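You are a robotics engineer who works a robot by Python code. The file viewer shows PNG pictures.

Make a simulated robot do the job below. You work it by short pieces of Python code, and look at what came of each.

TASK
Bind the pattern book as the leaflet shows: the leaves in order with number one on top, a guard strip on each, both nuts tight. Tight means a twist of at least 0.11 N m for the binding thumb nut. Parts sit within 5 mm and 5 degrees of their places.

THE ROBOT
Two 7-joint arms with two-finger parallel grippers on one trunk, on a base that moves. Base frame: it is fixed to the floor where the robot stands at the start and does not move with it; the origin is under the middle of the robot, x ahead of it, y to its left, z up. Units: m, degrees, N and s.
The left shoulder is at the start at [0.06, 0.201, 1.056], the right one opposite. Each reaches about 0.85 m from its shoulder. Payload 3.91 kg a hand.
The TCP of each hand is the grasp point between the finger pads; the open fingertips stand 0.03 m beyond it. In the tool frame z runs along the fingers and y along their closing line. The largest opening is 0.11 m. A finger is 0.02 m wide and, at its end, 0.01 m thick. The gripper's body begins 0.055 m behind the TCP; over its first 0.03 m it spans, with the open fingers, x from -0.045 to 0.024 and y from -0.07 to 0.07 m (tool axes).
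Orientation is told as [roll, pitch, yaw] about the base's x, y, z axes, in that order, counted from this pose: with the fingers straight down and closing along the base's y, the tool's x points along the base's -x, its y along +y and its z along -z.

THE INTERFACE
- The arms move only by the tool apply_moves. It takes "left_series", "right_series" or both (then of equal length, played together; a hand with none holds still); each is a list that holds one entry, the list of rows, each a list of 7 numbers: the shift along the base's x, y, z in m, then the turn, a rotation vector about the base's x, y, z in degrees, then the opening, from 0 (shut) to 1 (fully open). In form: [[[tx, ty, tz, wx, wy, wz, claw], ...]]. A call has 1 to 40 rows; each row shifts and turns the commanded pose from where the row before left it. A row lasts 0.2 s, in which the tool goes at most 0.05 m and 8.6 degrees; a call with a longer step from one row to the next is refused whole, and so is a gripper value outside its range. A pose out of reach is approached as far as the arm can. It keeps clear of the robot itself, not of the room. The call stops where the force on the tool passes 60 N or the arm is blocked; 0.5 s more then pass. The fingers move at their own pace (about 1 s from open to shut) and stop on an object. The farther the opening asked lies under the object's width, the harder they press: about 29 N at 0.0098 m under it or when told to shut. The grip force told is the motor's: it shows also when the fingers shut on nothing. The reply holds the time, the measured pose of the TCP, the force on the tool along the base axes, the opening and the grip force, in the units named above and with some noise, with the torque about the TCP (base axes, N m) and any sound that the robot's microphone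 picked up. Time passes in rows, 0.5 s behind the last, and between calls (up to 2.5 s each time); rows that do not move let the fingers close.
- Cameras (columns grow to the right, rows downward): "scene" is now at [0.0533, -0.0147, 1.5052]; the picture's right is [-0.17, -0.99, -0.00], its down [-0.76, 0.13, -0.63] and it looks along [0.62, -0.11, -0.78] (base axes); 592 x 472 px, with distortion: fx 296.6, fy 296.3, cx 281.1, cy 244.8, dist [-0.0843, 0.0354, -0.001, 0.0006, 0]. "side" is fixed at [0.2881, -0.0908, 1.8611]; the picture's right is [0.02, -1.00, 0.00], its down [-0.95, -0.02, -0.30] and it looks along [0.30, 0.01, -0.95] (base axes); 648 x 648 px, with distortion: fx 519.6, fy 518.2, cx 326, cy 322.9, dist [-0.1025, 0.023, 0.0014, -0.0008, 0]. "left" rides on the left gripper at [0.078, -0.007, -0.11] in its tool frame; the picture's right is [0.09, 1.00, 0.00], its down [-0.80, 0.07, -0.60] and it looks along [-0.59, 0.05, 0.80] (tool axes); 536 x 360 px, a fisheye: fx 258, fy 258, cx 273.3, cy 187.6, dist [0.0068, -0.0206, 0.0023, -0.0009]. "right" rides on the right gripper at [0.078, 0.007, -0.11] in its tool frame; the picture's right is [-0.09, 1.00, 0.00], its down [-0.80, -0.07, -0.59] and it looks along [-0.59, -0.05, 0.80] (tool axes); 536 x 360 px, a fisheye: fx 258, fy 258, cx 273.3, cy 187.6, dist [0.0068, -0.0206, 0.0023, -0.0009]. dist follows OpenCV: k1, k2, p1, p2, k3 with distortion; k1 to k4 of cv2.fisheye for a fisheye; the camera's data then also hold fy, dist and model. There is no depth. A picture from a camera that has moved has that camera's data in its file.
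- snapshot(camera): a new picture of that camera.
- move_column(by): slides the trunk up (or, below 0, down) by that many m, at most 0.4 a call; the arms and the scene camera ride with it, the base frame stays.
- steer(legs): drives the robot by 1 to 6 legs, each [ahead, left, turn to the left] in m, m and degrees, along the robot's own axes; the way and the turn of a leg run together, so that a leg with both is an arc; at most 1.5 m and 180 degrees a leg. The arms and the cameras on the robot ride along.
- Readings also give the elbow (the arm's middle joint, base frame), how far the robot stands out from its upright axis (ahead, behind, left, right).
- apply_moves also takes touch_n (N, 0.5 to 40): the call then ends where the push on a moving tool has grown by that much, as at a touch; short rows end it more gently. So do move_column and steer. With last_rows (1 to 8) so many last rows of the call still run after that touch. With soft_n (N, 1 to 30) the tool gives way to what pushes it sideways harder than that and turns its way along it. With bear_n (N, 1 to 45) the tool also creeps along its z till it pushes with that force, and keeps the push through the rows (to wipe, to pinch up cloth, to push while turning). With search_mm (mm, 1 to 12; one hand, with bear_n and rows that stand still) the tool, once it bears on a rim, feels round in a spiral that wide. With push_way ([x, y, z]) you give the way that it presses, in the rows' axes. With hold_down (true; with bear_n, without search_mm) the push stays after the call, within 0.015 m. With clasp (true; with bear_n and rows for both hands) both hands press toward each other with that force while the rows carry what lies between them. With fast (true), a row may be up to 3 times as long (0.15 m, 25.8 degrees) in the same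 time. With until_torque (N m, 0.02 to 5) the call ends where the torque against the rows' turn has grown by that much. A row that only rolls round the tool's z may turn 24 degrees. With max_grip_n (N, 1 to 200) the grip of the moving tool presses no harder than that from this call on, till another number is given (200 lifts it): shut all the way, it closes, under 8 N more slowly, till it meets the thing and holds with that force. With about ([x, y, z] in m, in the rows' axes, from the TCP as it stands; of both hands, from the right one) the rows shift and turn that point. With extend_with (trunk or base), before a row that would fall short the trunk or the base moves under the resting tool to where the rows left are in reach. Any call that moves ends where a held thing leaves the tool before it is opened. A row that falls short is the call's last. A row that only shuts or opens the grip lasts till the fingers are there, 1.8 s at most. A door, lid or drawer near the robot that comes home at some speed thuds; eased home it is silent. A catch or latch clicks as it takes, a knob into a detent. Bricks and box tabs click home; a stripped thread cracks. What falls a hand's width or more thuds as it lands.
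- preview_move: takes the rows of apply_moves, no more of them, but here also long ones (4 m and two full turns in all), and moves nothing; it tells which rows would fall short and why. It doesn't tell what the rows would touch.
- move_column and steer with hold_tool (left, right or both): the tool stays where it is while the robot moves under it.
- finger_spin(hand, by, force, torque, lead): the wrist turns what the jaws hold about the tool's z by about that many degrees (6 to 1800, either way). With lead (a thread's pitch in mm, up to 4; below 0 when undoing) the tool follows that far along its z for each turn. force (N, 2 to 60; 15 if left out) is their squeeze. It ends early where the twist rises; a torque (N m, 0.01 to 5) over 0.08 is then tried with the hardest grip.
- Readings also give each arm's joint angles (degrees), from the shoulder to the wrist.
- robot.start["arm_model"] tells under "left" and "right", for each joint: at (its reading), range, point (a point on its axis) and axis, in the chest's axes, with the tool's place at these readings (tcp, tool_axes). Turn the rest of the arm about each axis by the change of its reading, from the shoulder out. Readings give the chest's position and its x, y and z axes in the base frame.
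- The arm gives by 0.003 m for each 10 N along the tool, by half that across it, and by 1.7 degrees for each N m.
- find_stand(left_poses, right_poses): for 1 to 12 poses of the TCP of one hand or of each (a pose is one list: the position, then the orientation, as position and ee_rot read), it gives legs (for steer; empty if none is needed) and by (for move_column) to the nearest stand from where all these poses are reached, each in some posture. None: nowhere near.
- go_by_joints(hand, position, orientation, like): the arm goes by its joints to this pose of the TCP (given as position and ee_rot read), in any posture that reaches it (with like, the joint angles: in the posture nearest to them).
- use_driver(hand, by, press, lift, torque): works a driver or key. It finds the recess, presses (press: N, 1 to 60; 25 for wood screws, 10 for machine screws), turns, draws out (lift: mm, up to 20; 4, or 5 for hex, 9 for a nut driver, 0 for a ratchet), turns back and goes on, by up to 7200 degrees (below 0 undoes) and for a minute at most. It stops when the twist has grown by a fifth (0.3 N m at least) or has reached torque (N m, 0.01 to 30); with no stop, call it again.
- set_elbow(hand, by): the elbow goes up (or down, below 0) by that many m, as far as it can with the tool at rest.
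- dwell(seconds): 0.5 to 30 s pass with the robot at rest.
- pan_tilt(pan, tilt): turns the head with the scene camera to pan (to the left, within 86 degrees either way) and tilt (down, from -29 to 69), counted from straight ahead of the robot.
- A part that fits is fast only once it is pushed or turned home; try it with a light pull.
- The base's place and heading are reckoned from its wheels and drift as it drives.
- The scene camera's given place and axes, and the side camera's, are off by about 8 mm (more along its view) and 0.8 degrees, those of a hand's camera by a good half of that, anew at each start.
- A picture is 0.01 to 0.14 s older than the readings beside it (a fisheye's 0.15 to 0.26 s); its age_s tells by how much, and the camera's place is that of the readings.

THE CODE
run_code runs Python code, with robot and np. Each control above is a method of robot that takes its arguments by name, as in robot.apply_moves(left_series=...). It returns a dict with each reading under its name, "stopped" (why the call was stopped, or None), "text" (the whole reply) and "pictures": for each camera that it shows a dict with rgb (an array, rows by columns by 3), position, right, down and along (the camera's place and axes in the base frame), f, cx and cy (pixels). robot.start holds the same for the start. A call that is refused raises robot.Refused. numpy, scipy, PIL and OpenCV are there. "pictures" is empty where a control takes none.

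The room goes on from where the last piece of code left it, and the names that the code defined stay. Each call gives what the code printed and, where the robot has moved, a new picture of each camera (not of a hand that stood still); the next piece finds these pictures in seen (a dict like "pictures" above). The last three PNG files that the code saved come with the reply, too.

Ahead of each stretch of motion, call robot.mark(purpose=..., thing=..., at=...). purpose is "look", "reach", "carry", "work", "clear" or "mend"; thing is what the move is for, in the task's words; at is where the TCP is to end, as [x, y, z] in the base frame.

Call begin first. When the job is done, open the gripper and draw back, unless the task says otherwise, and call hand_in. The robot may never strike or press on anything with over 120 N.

Request:
begin()

```text
The code runs in /workdir/runs/start0.
time_s: 0.0
left_position: [0.3085, 0.0174, 1.0327]
left_ee_rot: [-0.1, 0.1, 0.0]
left_contact_force: [0.0, 0.3, -0.1]
left_wrist_torque: [-0.02, 0.01, 0.0]
left_opening: 0.11
left_grasp_force: 0.0
left_joint angles: [-36.4, 19.2, 8.3, 113.5, -19.0, 63.2, 55.6]
left_elbow: [0.1516, 0.2504, 1.3779]
right_position: [0.3319, -0.2986, 1.0586]
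right_ee_rot: [0.0, 0.1, -0.1]
right_contact_force: [-0.4, 0.7, -0.4]
right_wrist_torque: [0.0, 0.01, 0.02]
right_opening: 0.11
right_grasp_force: 0.0
right_joint angles: [-11.5, -3.9, -14.8, 114.1, -22.4, 69.9, 4.5]
right_elbow: [0.0391, -0.3219, 1.3693]
trunk travel left (down, up): [-0.5, 0.09]
robot x, y, heading: [0.0029, 0.0015, -0.0]
stands out: [0.376, 0.287, 0.321, 0.385]
chest position: [0.001, -0.001, 1.0563]
chest axes: [[1.0, 0.0, -0.0011], [0.0, 1.0, 0.0006], [0.0011, -0.0006, 1.0]]
head pan, tilt: [-9.6, 50.8]
at 0 s; pictures: scene, right, left, side
```

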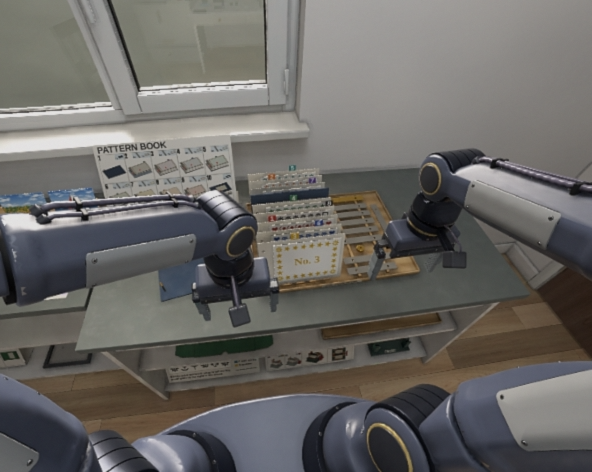

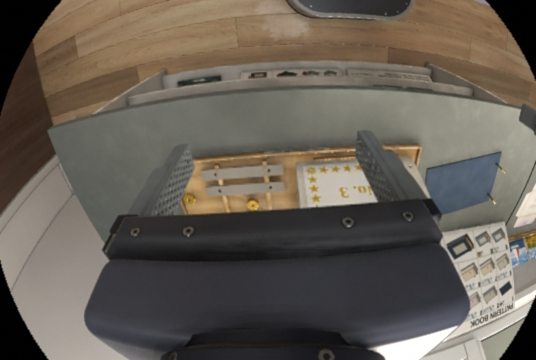

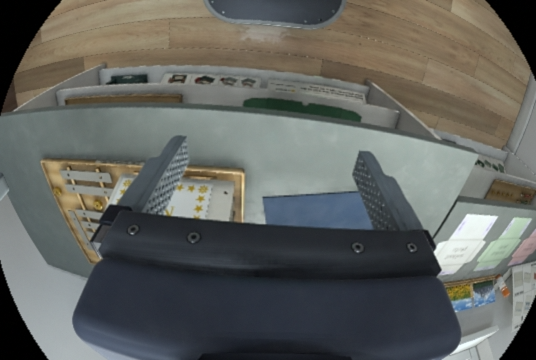

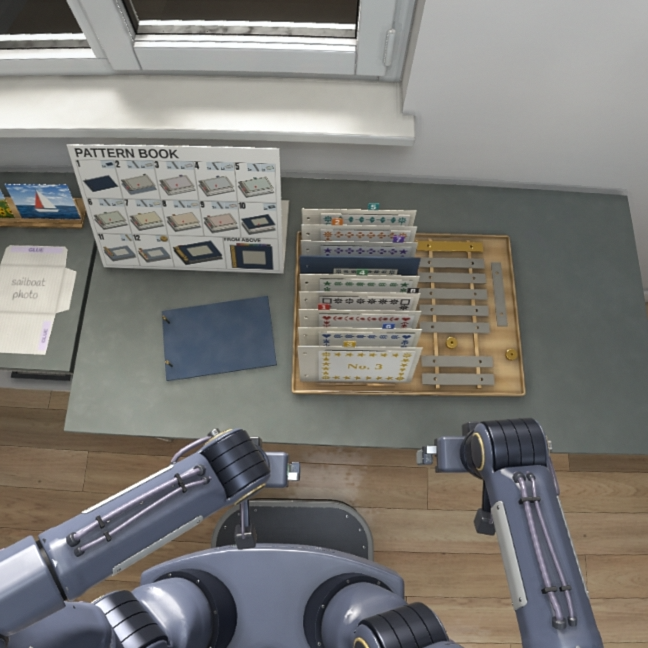

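```python
from PIL import Image
import cv2, os
print(robot.start.keys())
print(robot.start['pictures'].keys())
P=robot.start['pictures']
for k,v in P.items():
    print(k,{a:(b if a!='rgb' else b.shape) for a,b in v.items()})
def crop(img,x0,y0,x1,y1,s,name):
    im=Image.fromarray(img[y0:y1,x0:x1]).resize(((x1-x0)*s,(y1-y0)*s),Image.BICUBIC)
    im.save(name)
side=P['side']['rgb']
crop(side,60,135,295,285,6,'a.png')
crop(side,280,190,535,405,5,'b.png')
crop(side,140,280,300,400,6,'c.png')
print(robot.start['arm_model'])
print(os.getcwd(), os.listdir('.'))
```

```text
dict_keys(['stopped', 'text', 'time_s', 'left_position', 'left_ee_rot', 'left_contact_force', 'left_wrist_torque', 'left_opening', 'left_grasp_force', 'left_joint angles', 'left_elbow', 'right_position', 'right_ee_rot', 'right_contact_force', 'right_wrist_torque', 'right_opening', 'right_grasp_force', 'right_joint angles', 'right_elbow', 'trunk travel left (down, up)', 'robot x, y, heading', 'stands out', 'chest position', 'chest axes', 'head pan, tilt', 'pictures', 'arm_model'])
dict_keys(['scene', 'right', 'left', 'side'])
scene {'position': array([ 0.0533, -0.0147,  1.5052]), 'right': array([-1.67e-01, -9.86e-01, -4.00e-04]), 'down': array([-0.7645,  0.1297, -0.6314]), 'along': array([ 0.6226, -0.1051, -0.7755]), 'f': 296.6, 'cx': 281.1, 'cy': 244.8, 'fy': 296.3, 'dist': array([-0.0843,  0.0354, -0.001 ,  0.0006,  0.    ]), 'model': 'radial', 'age_s': 0.028, 'rgb': (472, 592, 3)}
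right {'position': array([ 0.2542, -0.2908,  1.1677]), 'right': array([8.810e-02, 9.961e-01, 6.000e-04]), 'down': array([ 0.8019, -0.0714,  0.5932]), 'along': array([ 0.5908, -0.0518, -0.8051]), 'f': 258.0, 'cx': 273.3, 'cy': 187.6, 'fy': 258.0, 'dist': array([ 0.0068, -0.0206,  0.0023, -0.0009]), 'model': 'fisheye', 'age_s': 0.195, 'rgb': (360, 536, 3)}
left {'position': array([0.2312, 0.0117, 1.1424]), 'right': array([-0.0888,  0.996 ,  0.001 ]), 'down': array([0.8011, 0.0709, 0.5943]), 'along': array([ 0.592 ,  0.0536, -0.8042]), 'f': 258.0, 'cx': 273.3, 'cy': 187.6, 'fy': 258.0, 'dist': array([ 0.0068, -0.0206,  0.0023, -0.0009]), 'model': 'fisheye', 'age_s': 0.168, 'rgb': (360, 536, 3)}
side {'position': array([ 0.2881, -0.0908,  1.8611]), 'right': array([ 0.0191, -0.9998,  0.    ]), 'down': array([-0.9527, -0.0182, -0.3034]), 'along': array([ 0.3033,  0.0058, -0.9529]), 'f': 519.6, 'cx': 326.0, 'cy': 322.9, 'fy': 518.2, 'dist': array([-0.1025,  0.023 ,  0.0014, -0.0008,  0.    ]), 'model': 'radial', 'age_s': 0.102, 'rgb': (648, 648, 3)}
{'left': {'at': [-36.41, 19.25, 8.29, 113.53, -18.96, 63.18, 55.55], 'range': [[-129.0, 129.0], [-84.0, 118.0], [-147.0, 147.0], [2.0, 152.0], [-164.0, 164.0], [-115.0, 115.0], [-172.0, 172.0]], 'point': [[0.059, 0.1468, -0.151], [0.0589, 0.202, 0.0002], [0.0857, 0.2163, 0.0969], [0.1482, 0.2495, 0.3227], [0.1987, 0.176, 0.2777], [0.3059, 0.0198, 0.1823], [0.306, 0.0198, 0.1123]], 'axis': [[-0.001, 0.3435, 0.9392], [0.5939, 0.7558, -0.2758], [-0.2643, -0.1405, -0.9542], [0.6973, 0.6557, -0.2897], [-0.5054, 0.7362, 0.45], [0.8246, 0.5657, 0.0006], [-0.0012, 0.0007, 1.0]], 'slides': [False, False, False, False, False, False, False], 'tcp': [0.3062, 0.0197, -0.0227], 'tool_axes': [[-1.0, 0.0, -0.0012], [0.0, 1.0, -0.0007], [0.0012, -0.0007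, -1.0]]}, 'right': {'at': [-11.49, -3.86, -14.83, 114.11, -22.42, 69.9, 4.53], 'range': [[-129.0, 129.0], [-84.0, 118.0], [-147.0, 147.0], [2.0, 152.0], [-164.0, 164.0], [-115.0, 115.0], [-172.0, 172.0]], 'point': [[0.059, -0.1457, -0.1508], [0.0589, -0.2008, 0.0004], [0.0521, -0.2367, 0.095], [0.0363, -0.3205, 0.3157], [0.1298, -0.3131, 0.2815], [0.3285, -0.2974, 0.2088], [0.3285, -0.2974, 0.1388]], 'axis': [[0.001, 0.3424, -0.9396], [-0.1996, 0.9207, 0.3353], [-0.0669, -0.3542, 0.9328], [0.0573, 0.932, 0.358], [0.9366, 0.0741, -0.3426], [-0.079, 0.9969, -0.0004], [0.0011, -0.0004, -1.0]], 'slides': [False, False, False, False, False, False, False], 'tcp': [0.3287, -0.2975, 0.0038], 'tool_axes': [[-1.0, -0.0001, -0.0011], [-0.0001, 1.0, -0.0004], [0.0011, -0.0004, -1.0]]}}
/workdir/runs/start0 ['now.json', '.link', '.new', 'a.png', '.mark', 'c.png', '.shown', 'printed.txt', 'pics', 'b.png']
at 0 s; pictures: a.png, b.png, c.png
```

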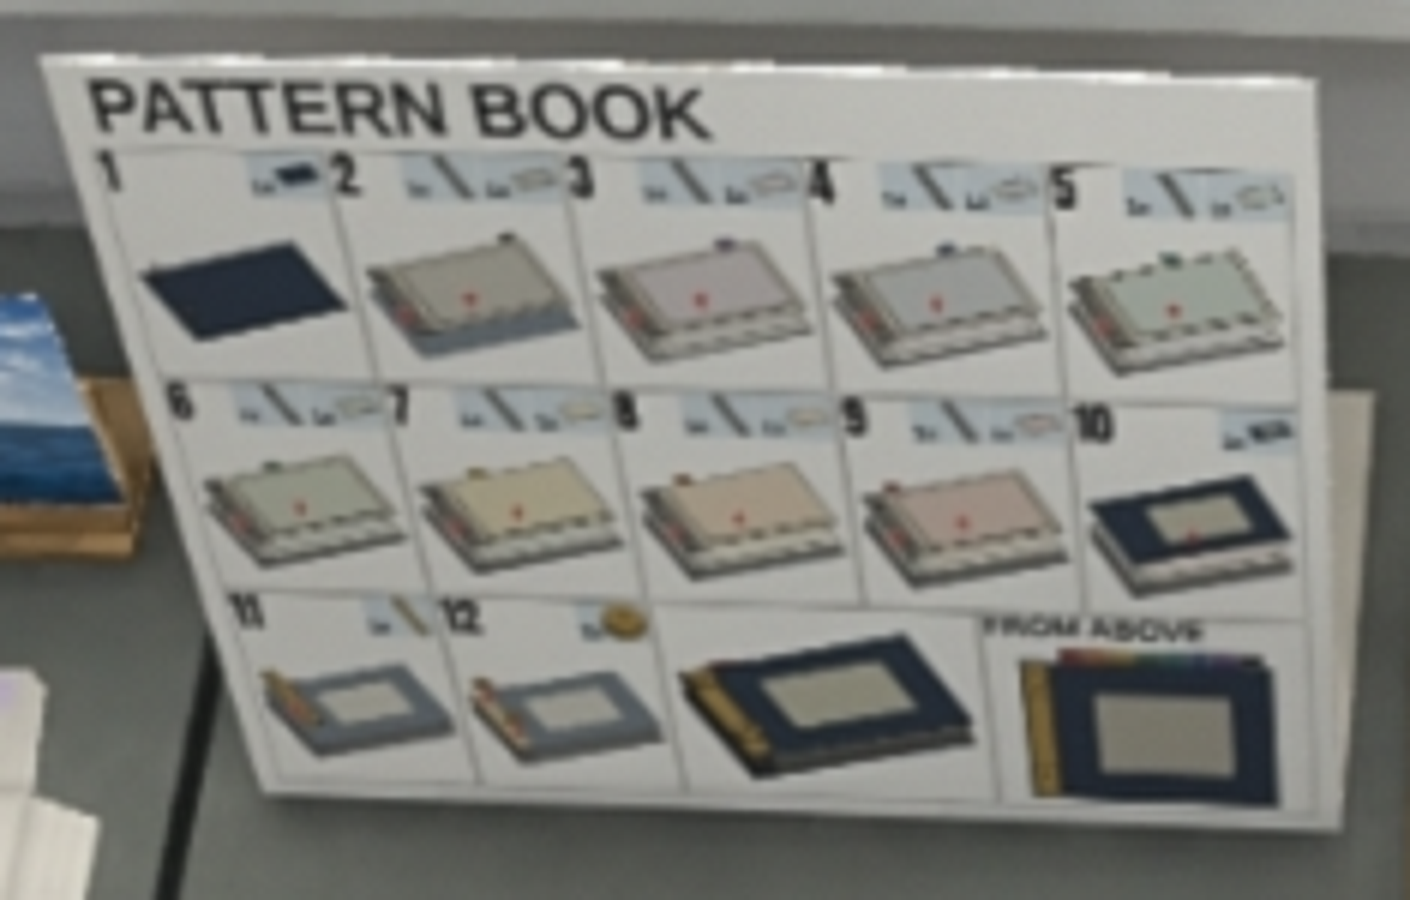

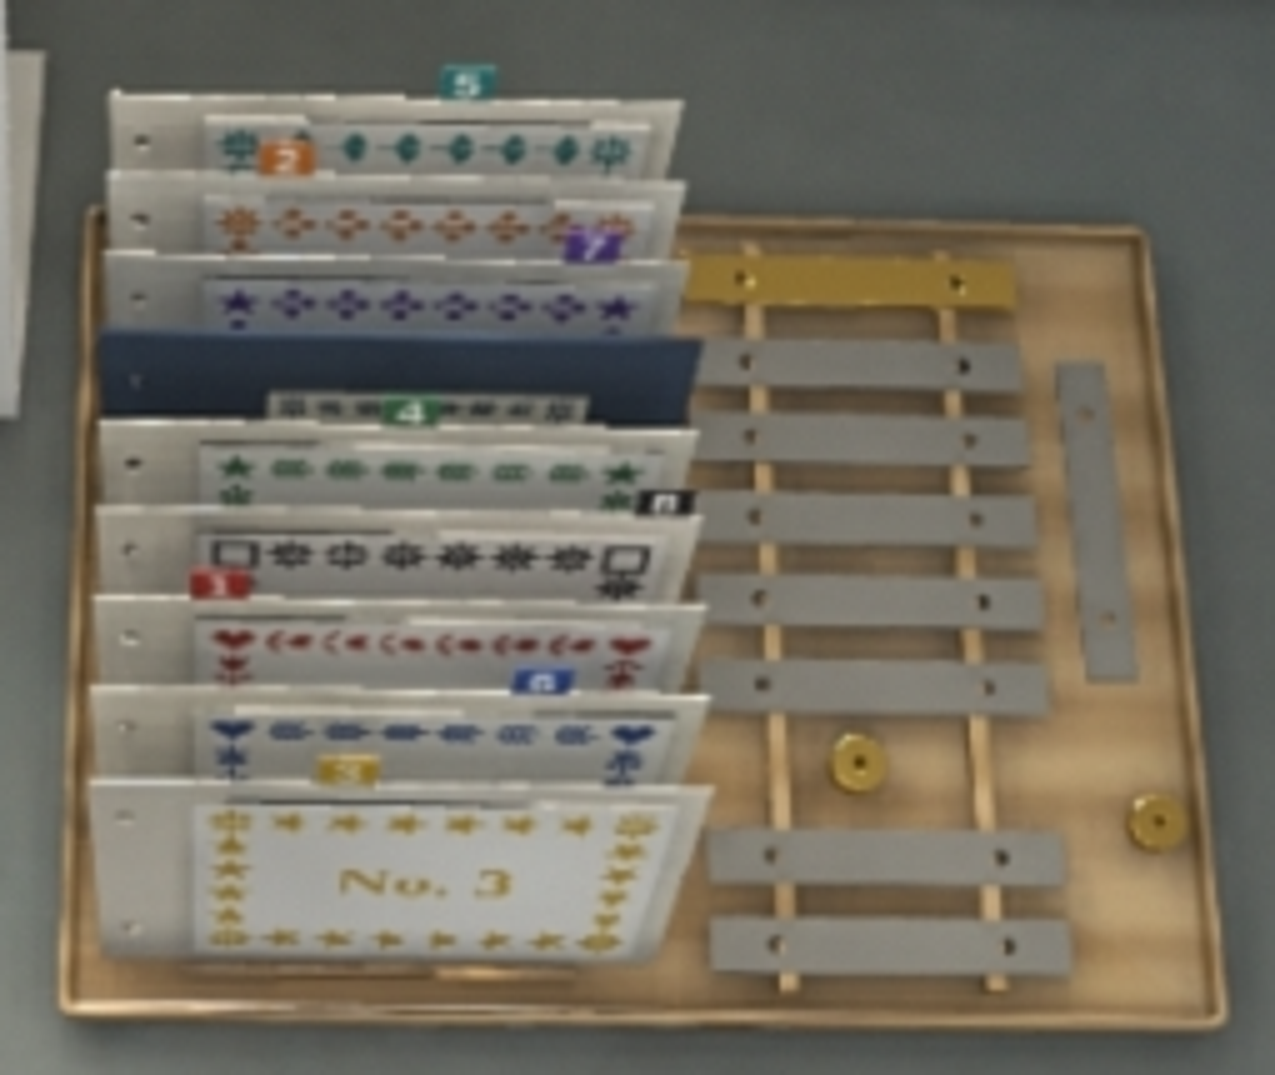

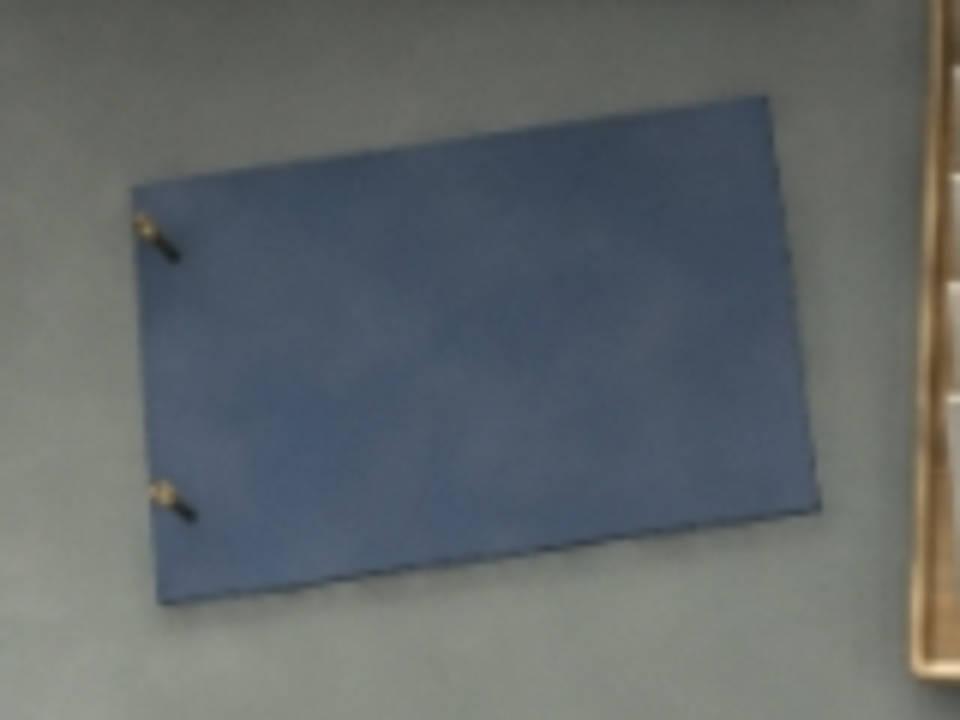

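```python
def snap(cam,n=1):
    acc=None
    for i in range(n):
        r=robot.snapshot(camera=cam)
        p=r['pictures'][cam]
        acc=p['rgb'].astype(np.float32) if acc is None else acc+p['rgb']
    q=dict(p); q['rgb']=np.clip(acc/n+0.5,0,255).astype(np.uint8); q['f32']=acc/n
    return q
S0=snap('side',12); C0=snap('scene',12)
print(robot.snapshot(camera='side')['text'])
def crop(img,x0,y0,x1,y1,s,name,sharp=0):
    a=img[y0:y1,x0:x1]
    a=cv2.resize(a.astype(np.float32),None,fx=s,fy=s,interpolation=cv2.INTER_CUBIC)
    if sharp:
        a=a+sharp*(a-cv2.GaussianBlur(a,(0,0),s*1.0))
    Image.fromarray(np.clip(a,0,255).astype(np.uint8)).save(name)
crop(S0['f32'],70,155,200,240,10,'a.png',1)
crop(S0['f32'],160,190,290,280,10,'b.png',1)
crop(C0['f32'],85,130,435,310,4,'c.png',0.7)
```

```text
taken
at 0 s; pictures: a.png, b.png, c.png
```

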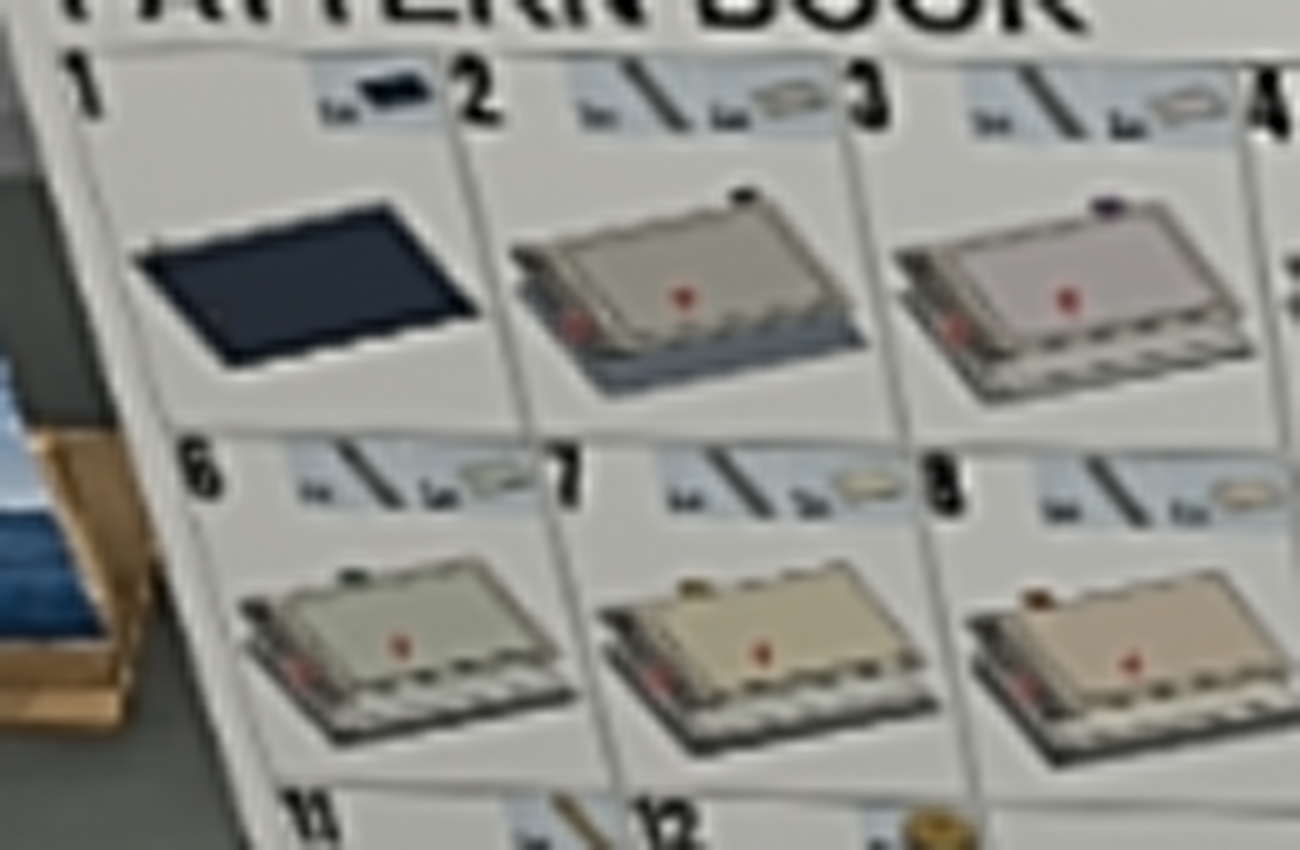

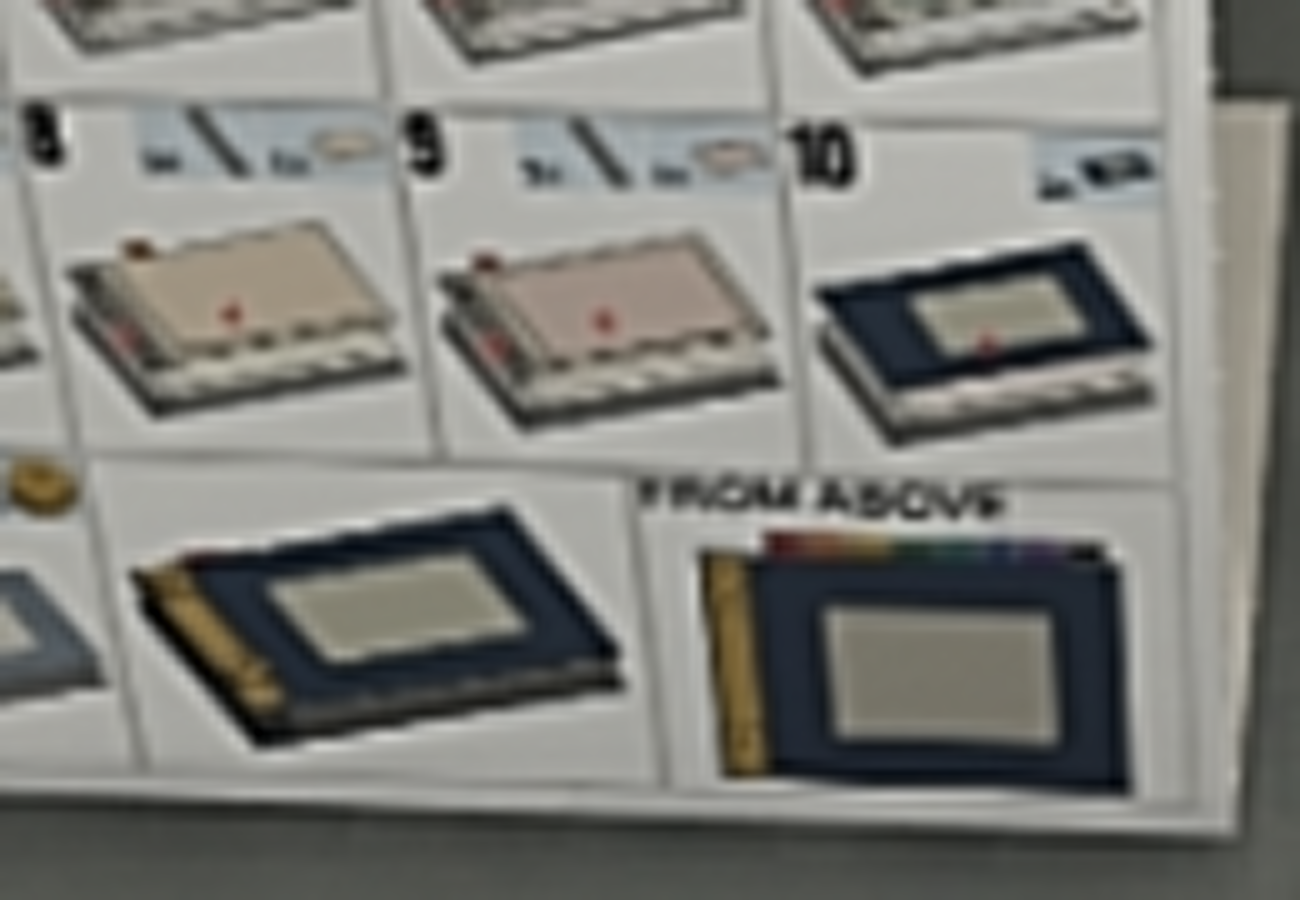

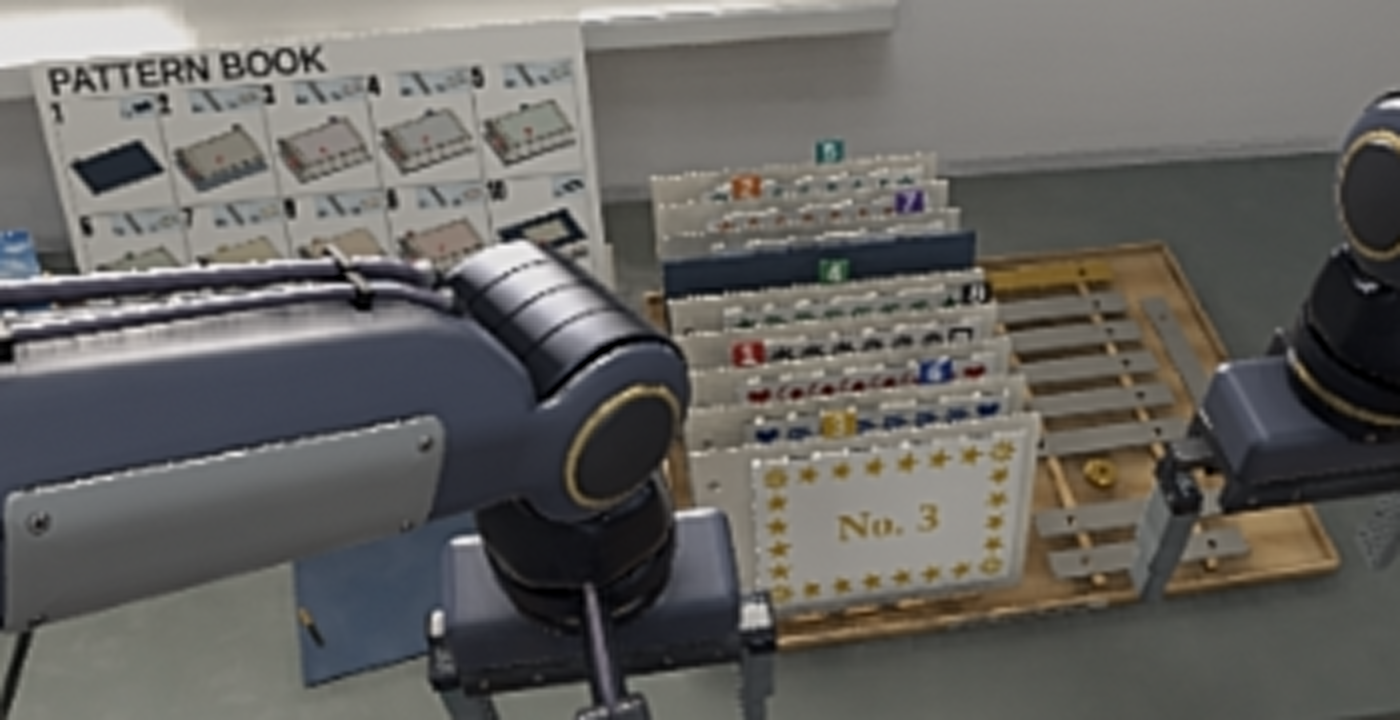

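```python
from scipy.spatial.transform import Rotation as Rot
from scipy.optimize import least_squares
np.set_printoptions(precision=4,suppress=True,linewidth=160)
def camR(c):
    R=np.array([c['right'],c['down'],c['along']],float)
    u,s,vt=np.linalg.svd(R); return u@vt   # world->cam
def proj_c(c,Xc):
    Xc=np.atleast_2d(Xc); d=c['dist']
    if c['model']=='fisheye':
        r=np.hypot(Xc[:,0],Xc[:,1]); th=np.arctan2(r,Xc[:,2])
        td=th*(1+d[0]*th**2+d[1]*th**4+d[2]*th**6+d[3]*th**8)
        s=td/np.maximum(r,1e-12); x=Xc[:,0]*s; y=Xc[:,1]*s
    else:
        x0=Xc[:,0]/Xc[:,2]; y0=Xc[:,1]/Xc[:,2]; r2=x0*x0+y0*y0
        k=1+d[0]*r2+d[1]*r2*r2+d[4]*r2**3
        x=x0*k+2*d[2]*x0*y0+d[3]*(r2+2*x0*x0); y=y0*k+d[2]*(r2+2*y0*y0)+2*d[3]*x0*y0
    return np.c_[c['f']*x+c['cx'],c['fy']*y+c['cy']]
def proj(c,X):
    X=np.atleast_2d(np.array(X,float))
    return proj_c(c,(X-c['position'])@camR(c).T)
def ray_c(c,uv):
    uv=np.atleast_2d(np.array(uv,float)); d=c['dist']
    x=(uv[:,0]-c['cx'])/c['f']; y=(uv[:,1]-c['cy'])/c['fy']
    if c['model']=='fisheye':
        td=np.hypot(x,y); th=td.copy()
        for i in range(20): th=td/(1+d[0]*th**2+d[1]*th**4+d[2]*th**6+d[3]*th**8)
        s=np.sin(th)/np.maximum(td,1e-12); v=np.c_[x*s,y*s,np.cos(th)]
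    else:
        x0=x.copy();y0=y.copy()
        for i in range(30):
            r2=x0*x0+y0*y0;k=1+d[0]*r2+d[1]*r2*r2+d[4]*r2**3
            x0,y0=(x-2*d[2]*x0*y0-d[3]*(r2+2*x0*x0))/k,(y-d[2]*(r2+2*y0*y0)-2*d[3]*x0*y0)/k
        v=np.c_[x0,y0,np.ones_like(x0)]; v/=np.linalg.norm(v,axis=1)[:,None]
    return v
def ray(c,uv): return ray_c(c,uv)@camR(c)
def onz(c,uv,z):
    v=ray(c,uv); t=(z-c['position'][2])/v[:,2]; return c['position']+v*t[:,None]
def tri(obs):
    A=np.zeros((3,3));b=np.zeros(3)
    for c,uv in obs:
        v=ray(c,uv)[0]; M=np.eye(3)-np.outer(v,v); A+=M;b+=M@c['position']
    X=np.linalg.solve(A,b)
    return X,[ (proj(c,X)[0]-uv).round(1) for c,uv in obs]
from PIL import ImageDraw
def zoom(c,x0,y0,x1,y1,s,name,pts=None,sharp=0.5,grid=10,gain=1.0):
    img=c['f32'] if 'f32' in c else c['rgb'].astype(np.float32)
    x0=max(0,int(x0));y0=max(0,int(y0));x1=min(img.shape[1],int(x1));y1=min(img.shape[0],int(y1))
    a=cv2.resize(img[y0:y1,x0:x1],None,fx=s,fy=s,interpolation=cv2.INTER_CUBIC)
    if sharp: a=a+sharp*(a-cv2.GaussianBlur(a,(0,0),s*1.0))
    im=Image.fromarray(np.clip(a*gain,0,255).astype(np.uint8)); D=ImageDraw.Draw(im)
    T=lambda u,v:((u-x0+0.5)*s-0.5,(v-y0+0.5)*s-0.5)
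    if grid:
        for u in range((x0//grid+1)*grid,x1,grid):
            X,_=T(u,0); D.line([X,0,X,8],fill=(255,255,0)); D.text((X+2,8),str(u),fill=(255,255,0))
        for v in range((y0//grid+1)*grid,y1,grid):
            _,Y=T(0,v); D.line([0,Y,8,Y],fill=(255,255,0)); D.text((10,Y-5),str(v),fill=(255,255,0))
    if pts is not None:
        for u,v in np.atleast_2d(pts):
            X,Y=T(u,v); D.line([X-4,Y,X+4,Y],fill=(255,0,255)); D.line([X,Y-4,X,Y+4],fill=(255,0,255))
    if name: im.save(name)
    return im
R0=snap('right',8); L0=snap('left',8)
zoom(R0,170,130,520,250,4,'a.png')
zoom(L0,30,140,380,260,4,'b.png')
zoom(C0,235,160,425,300,7,'c.png')
```

```text
at 0 s; pictures: a.png, b.png, c.png
```

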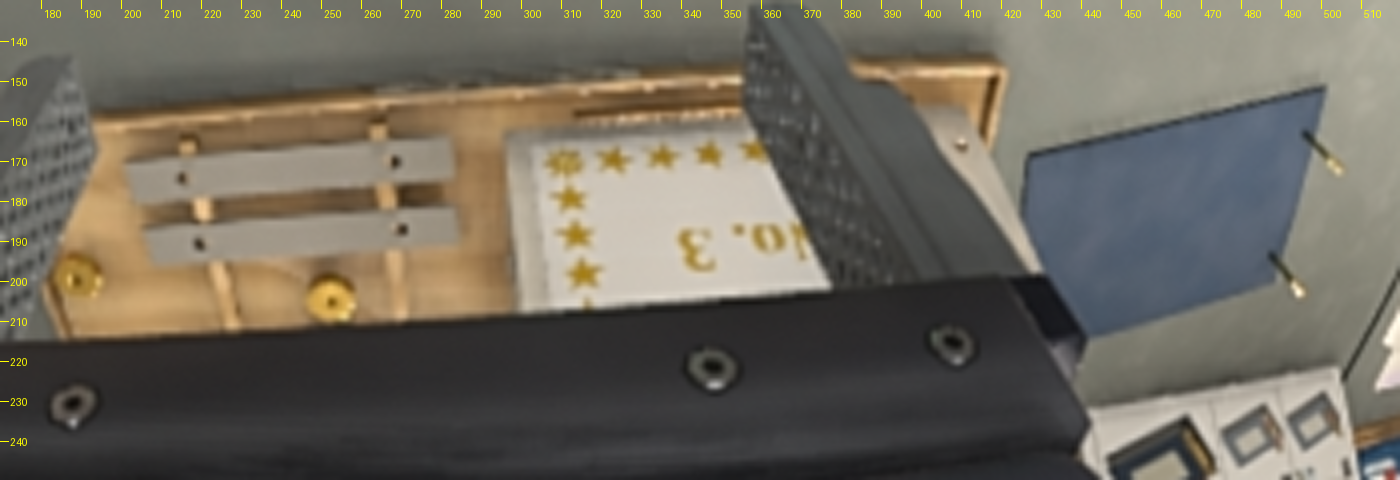

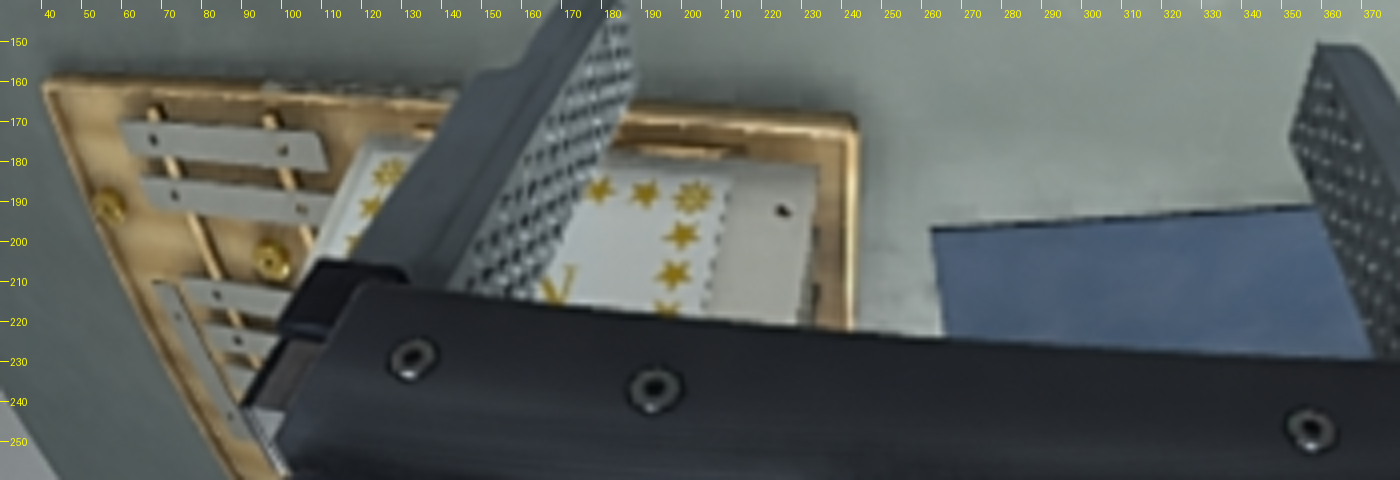

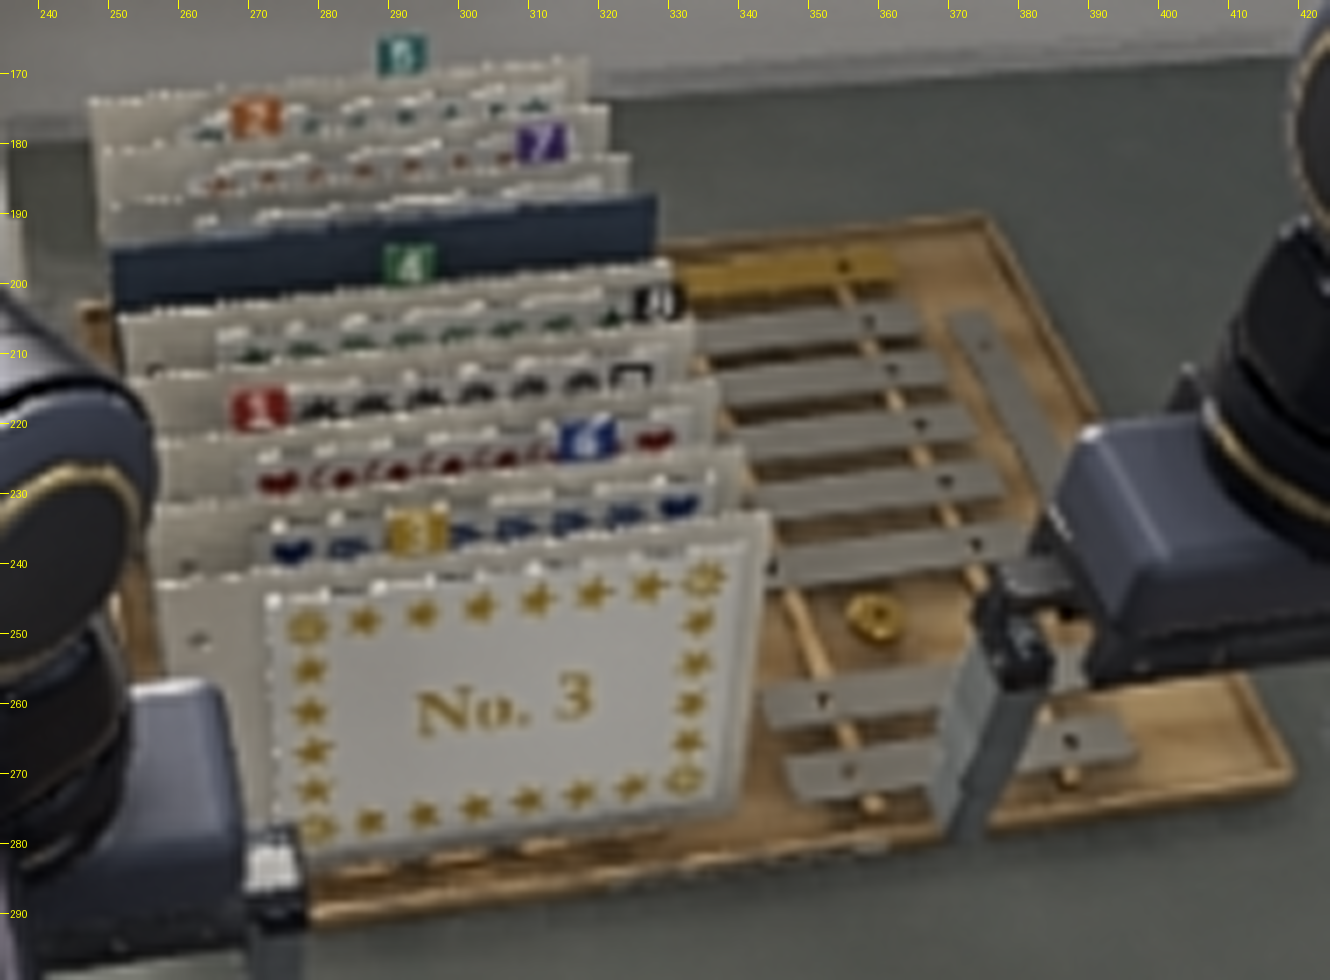

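```python
zoom(S0,400,225,535,405,7,'a.png')
zoom(S0,285,195,430,405,7,'b.png')
zoom(S0,150,288,290,390,9,'c.png')
```

```text
at 0 s; pictures: a.png, b.png, c.png
```

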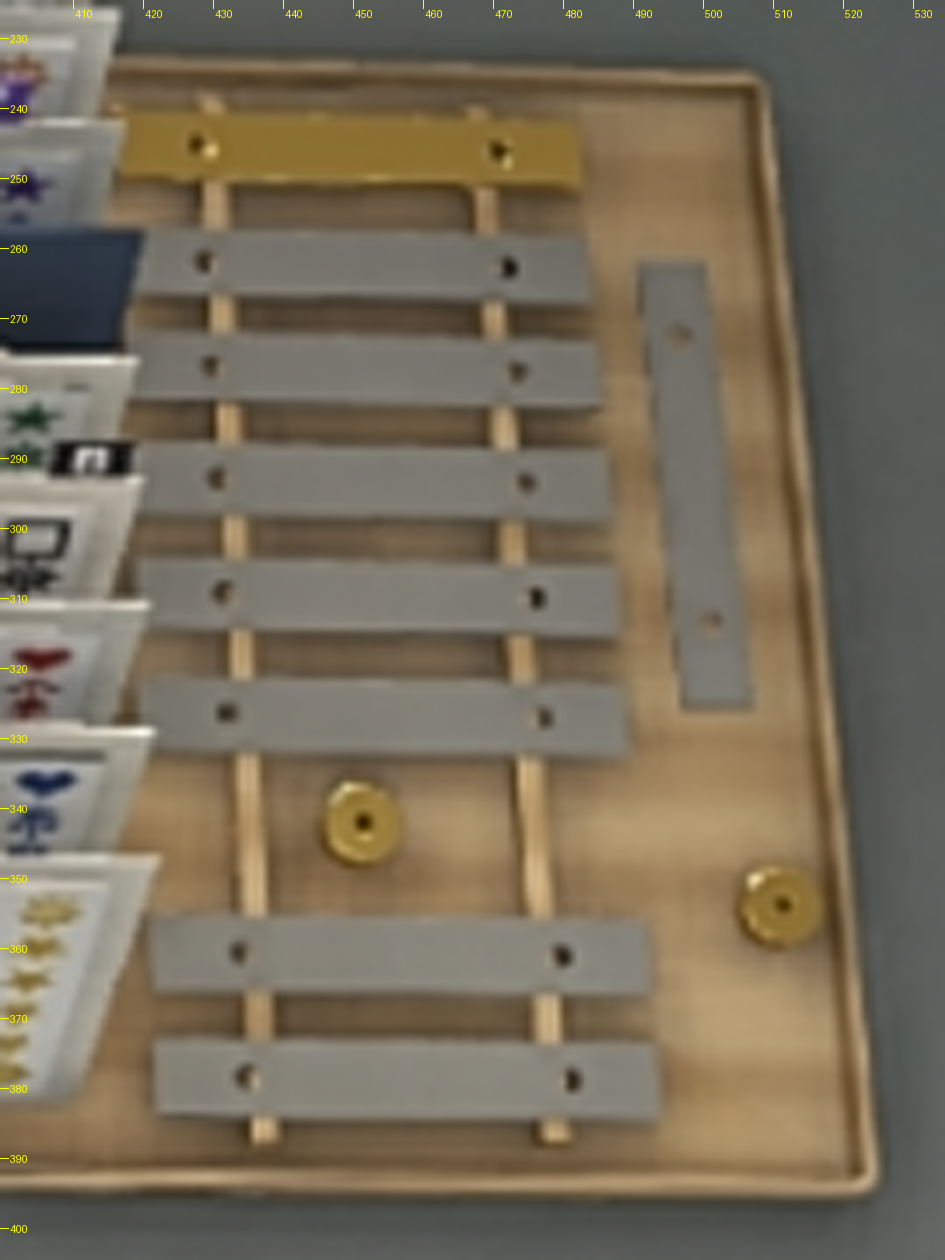

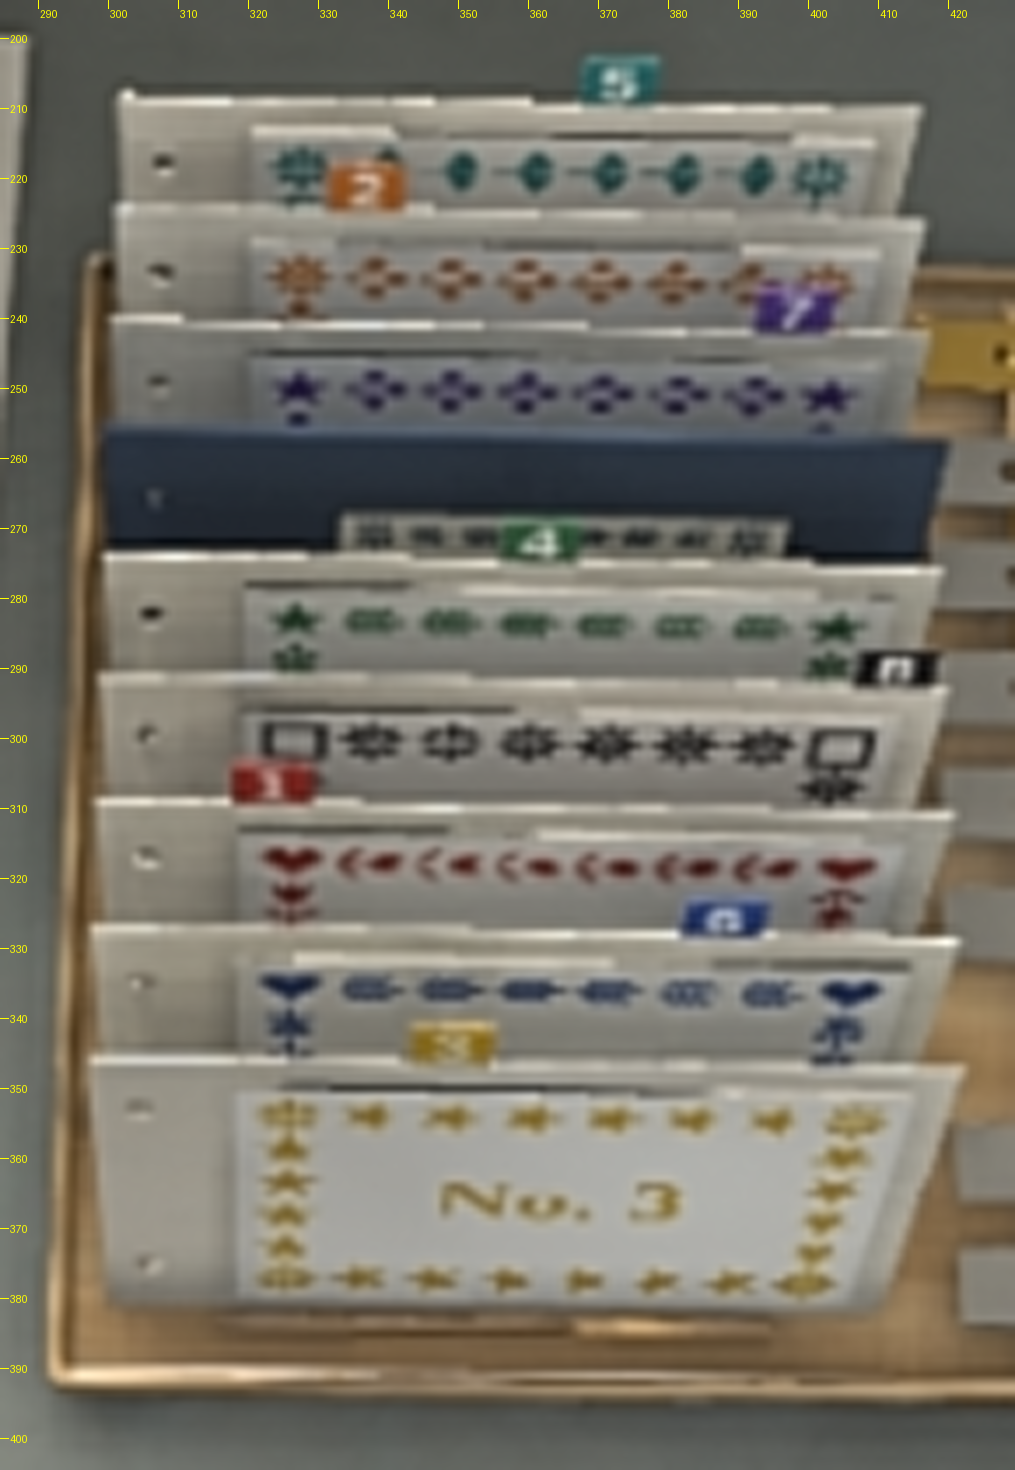

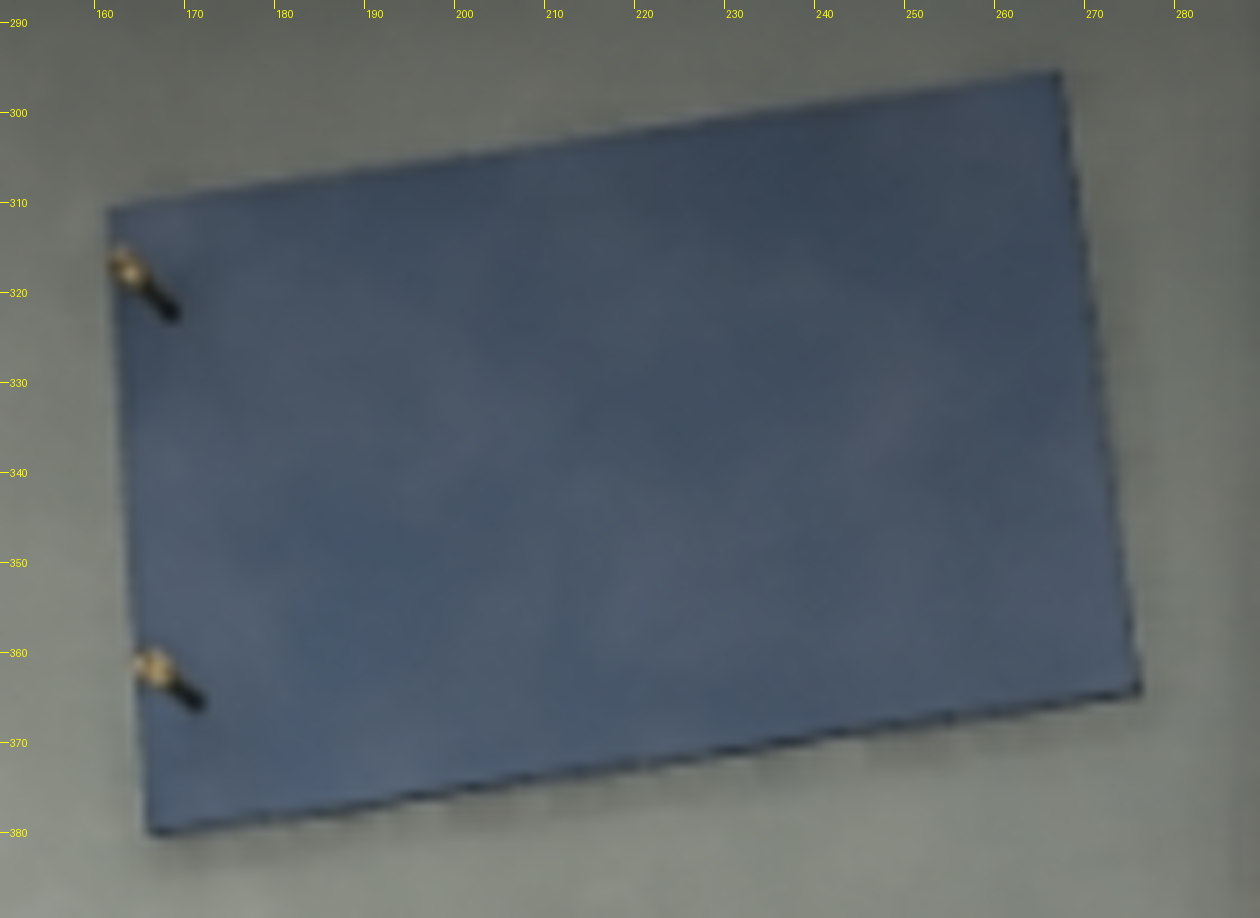

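```python
zoom(R0,415,140,515,220,12,'a.png')
zoom(C0,140,250,220,320,12,'b.png')
zoom(S0,155,300,185,375,14,'c.png',grid=5)
```

```text
at 0 s; pictures: a.png, b.png, c.png
```

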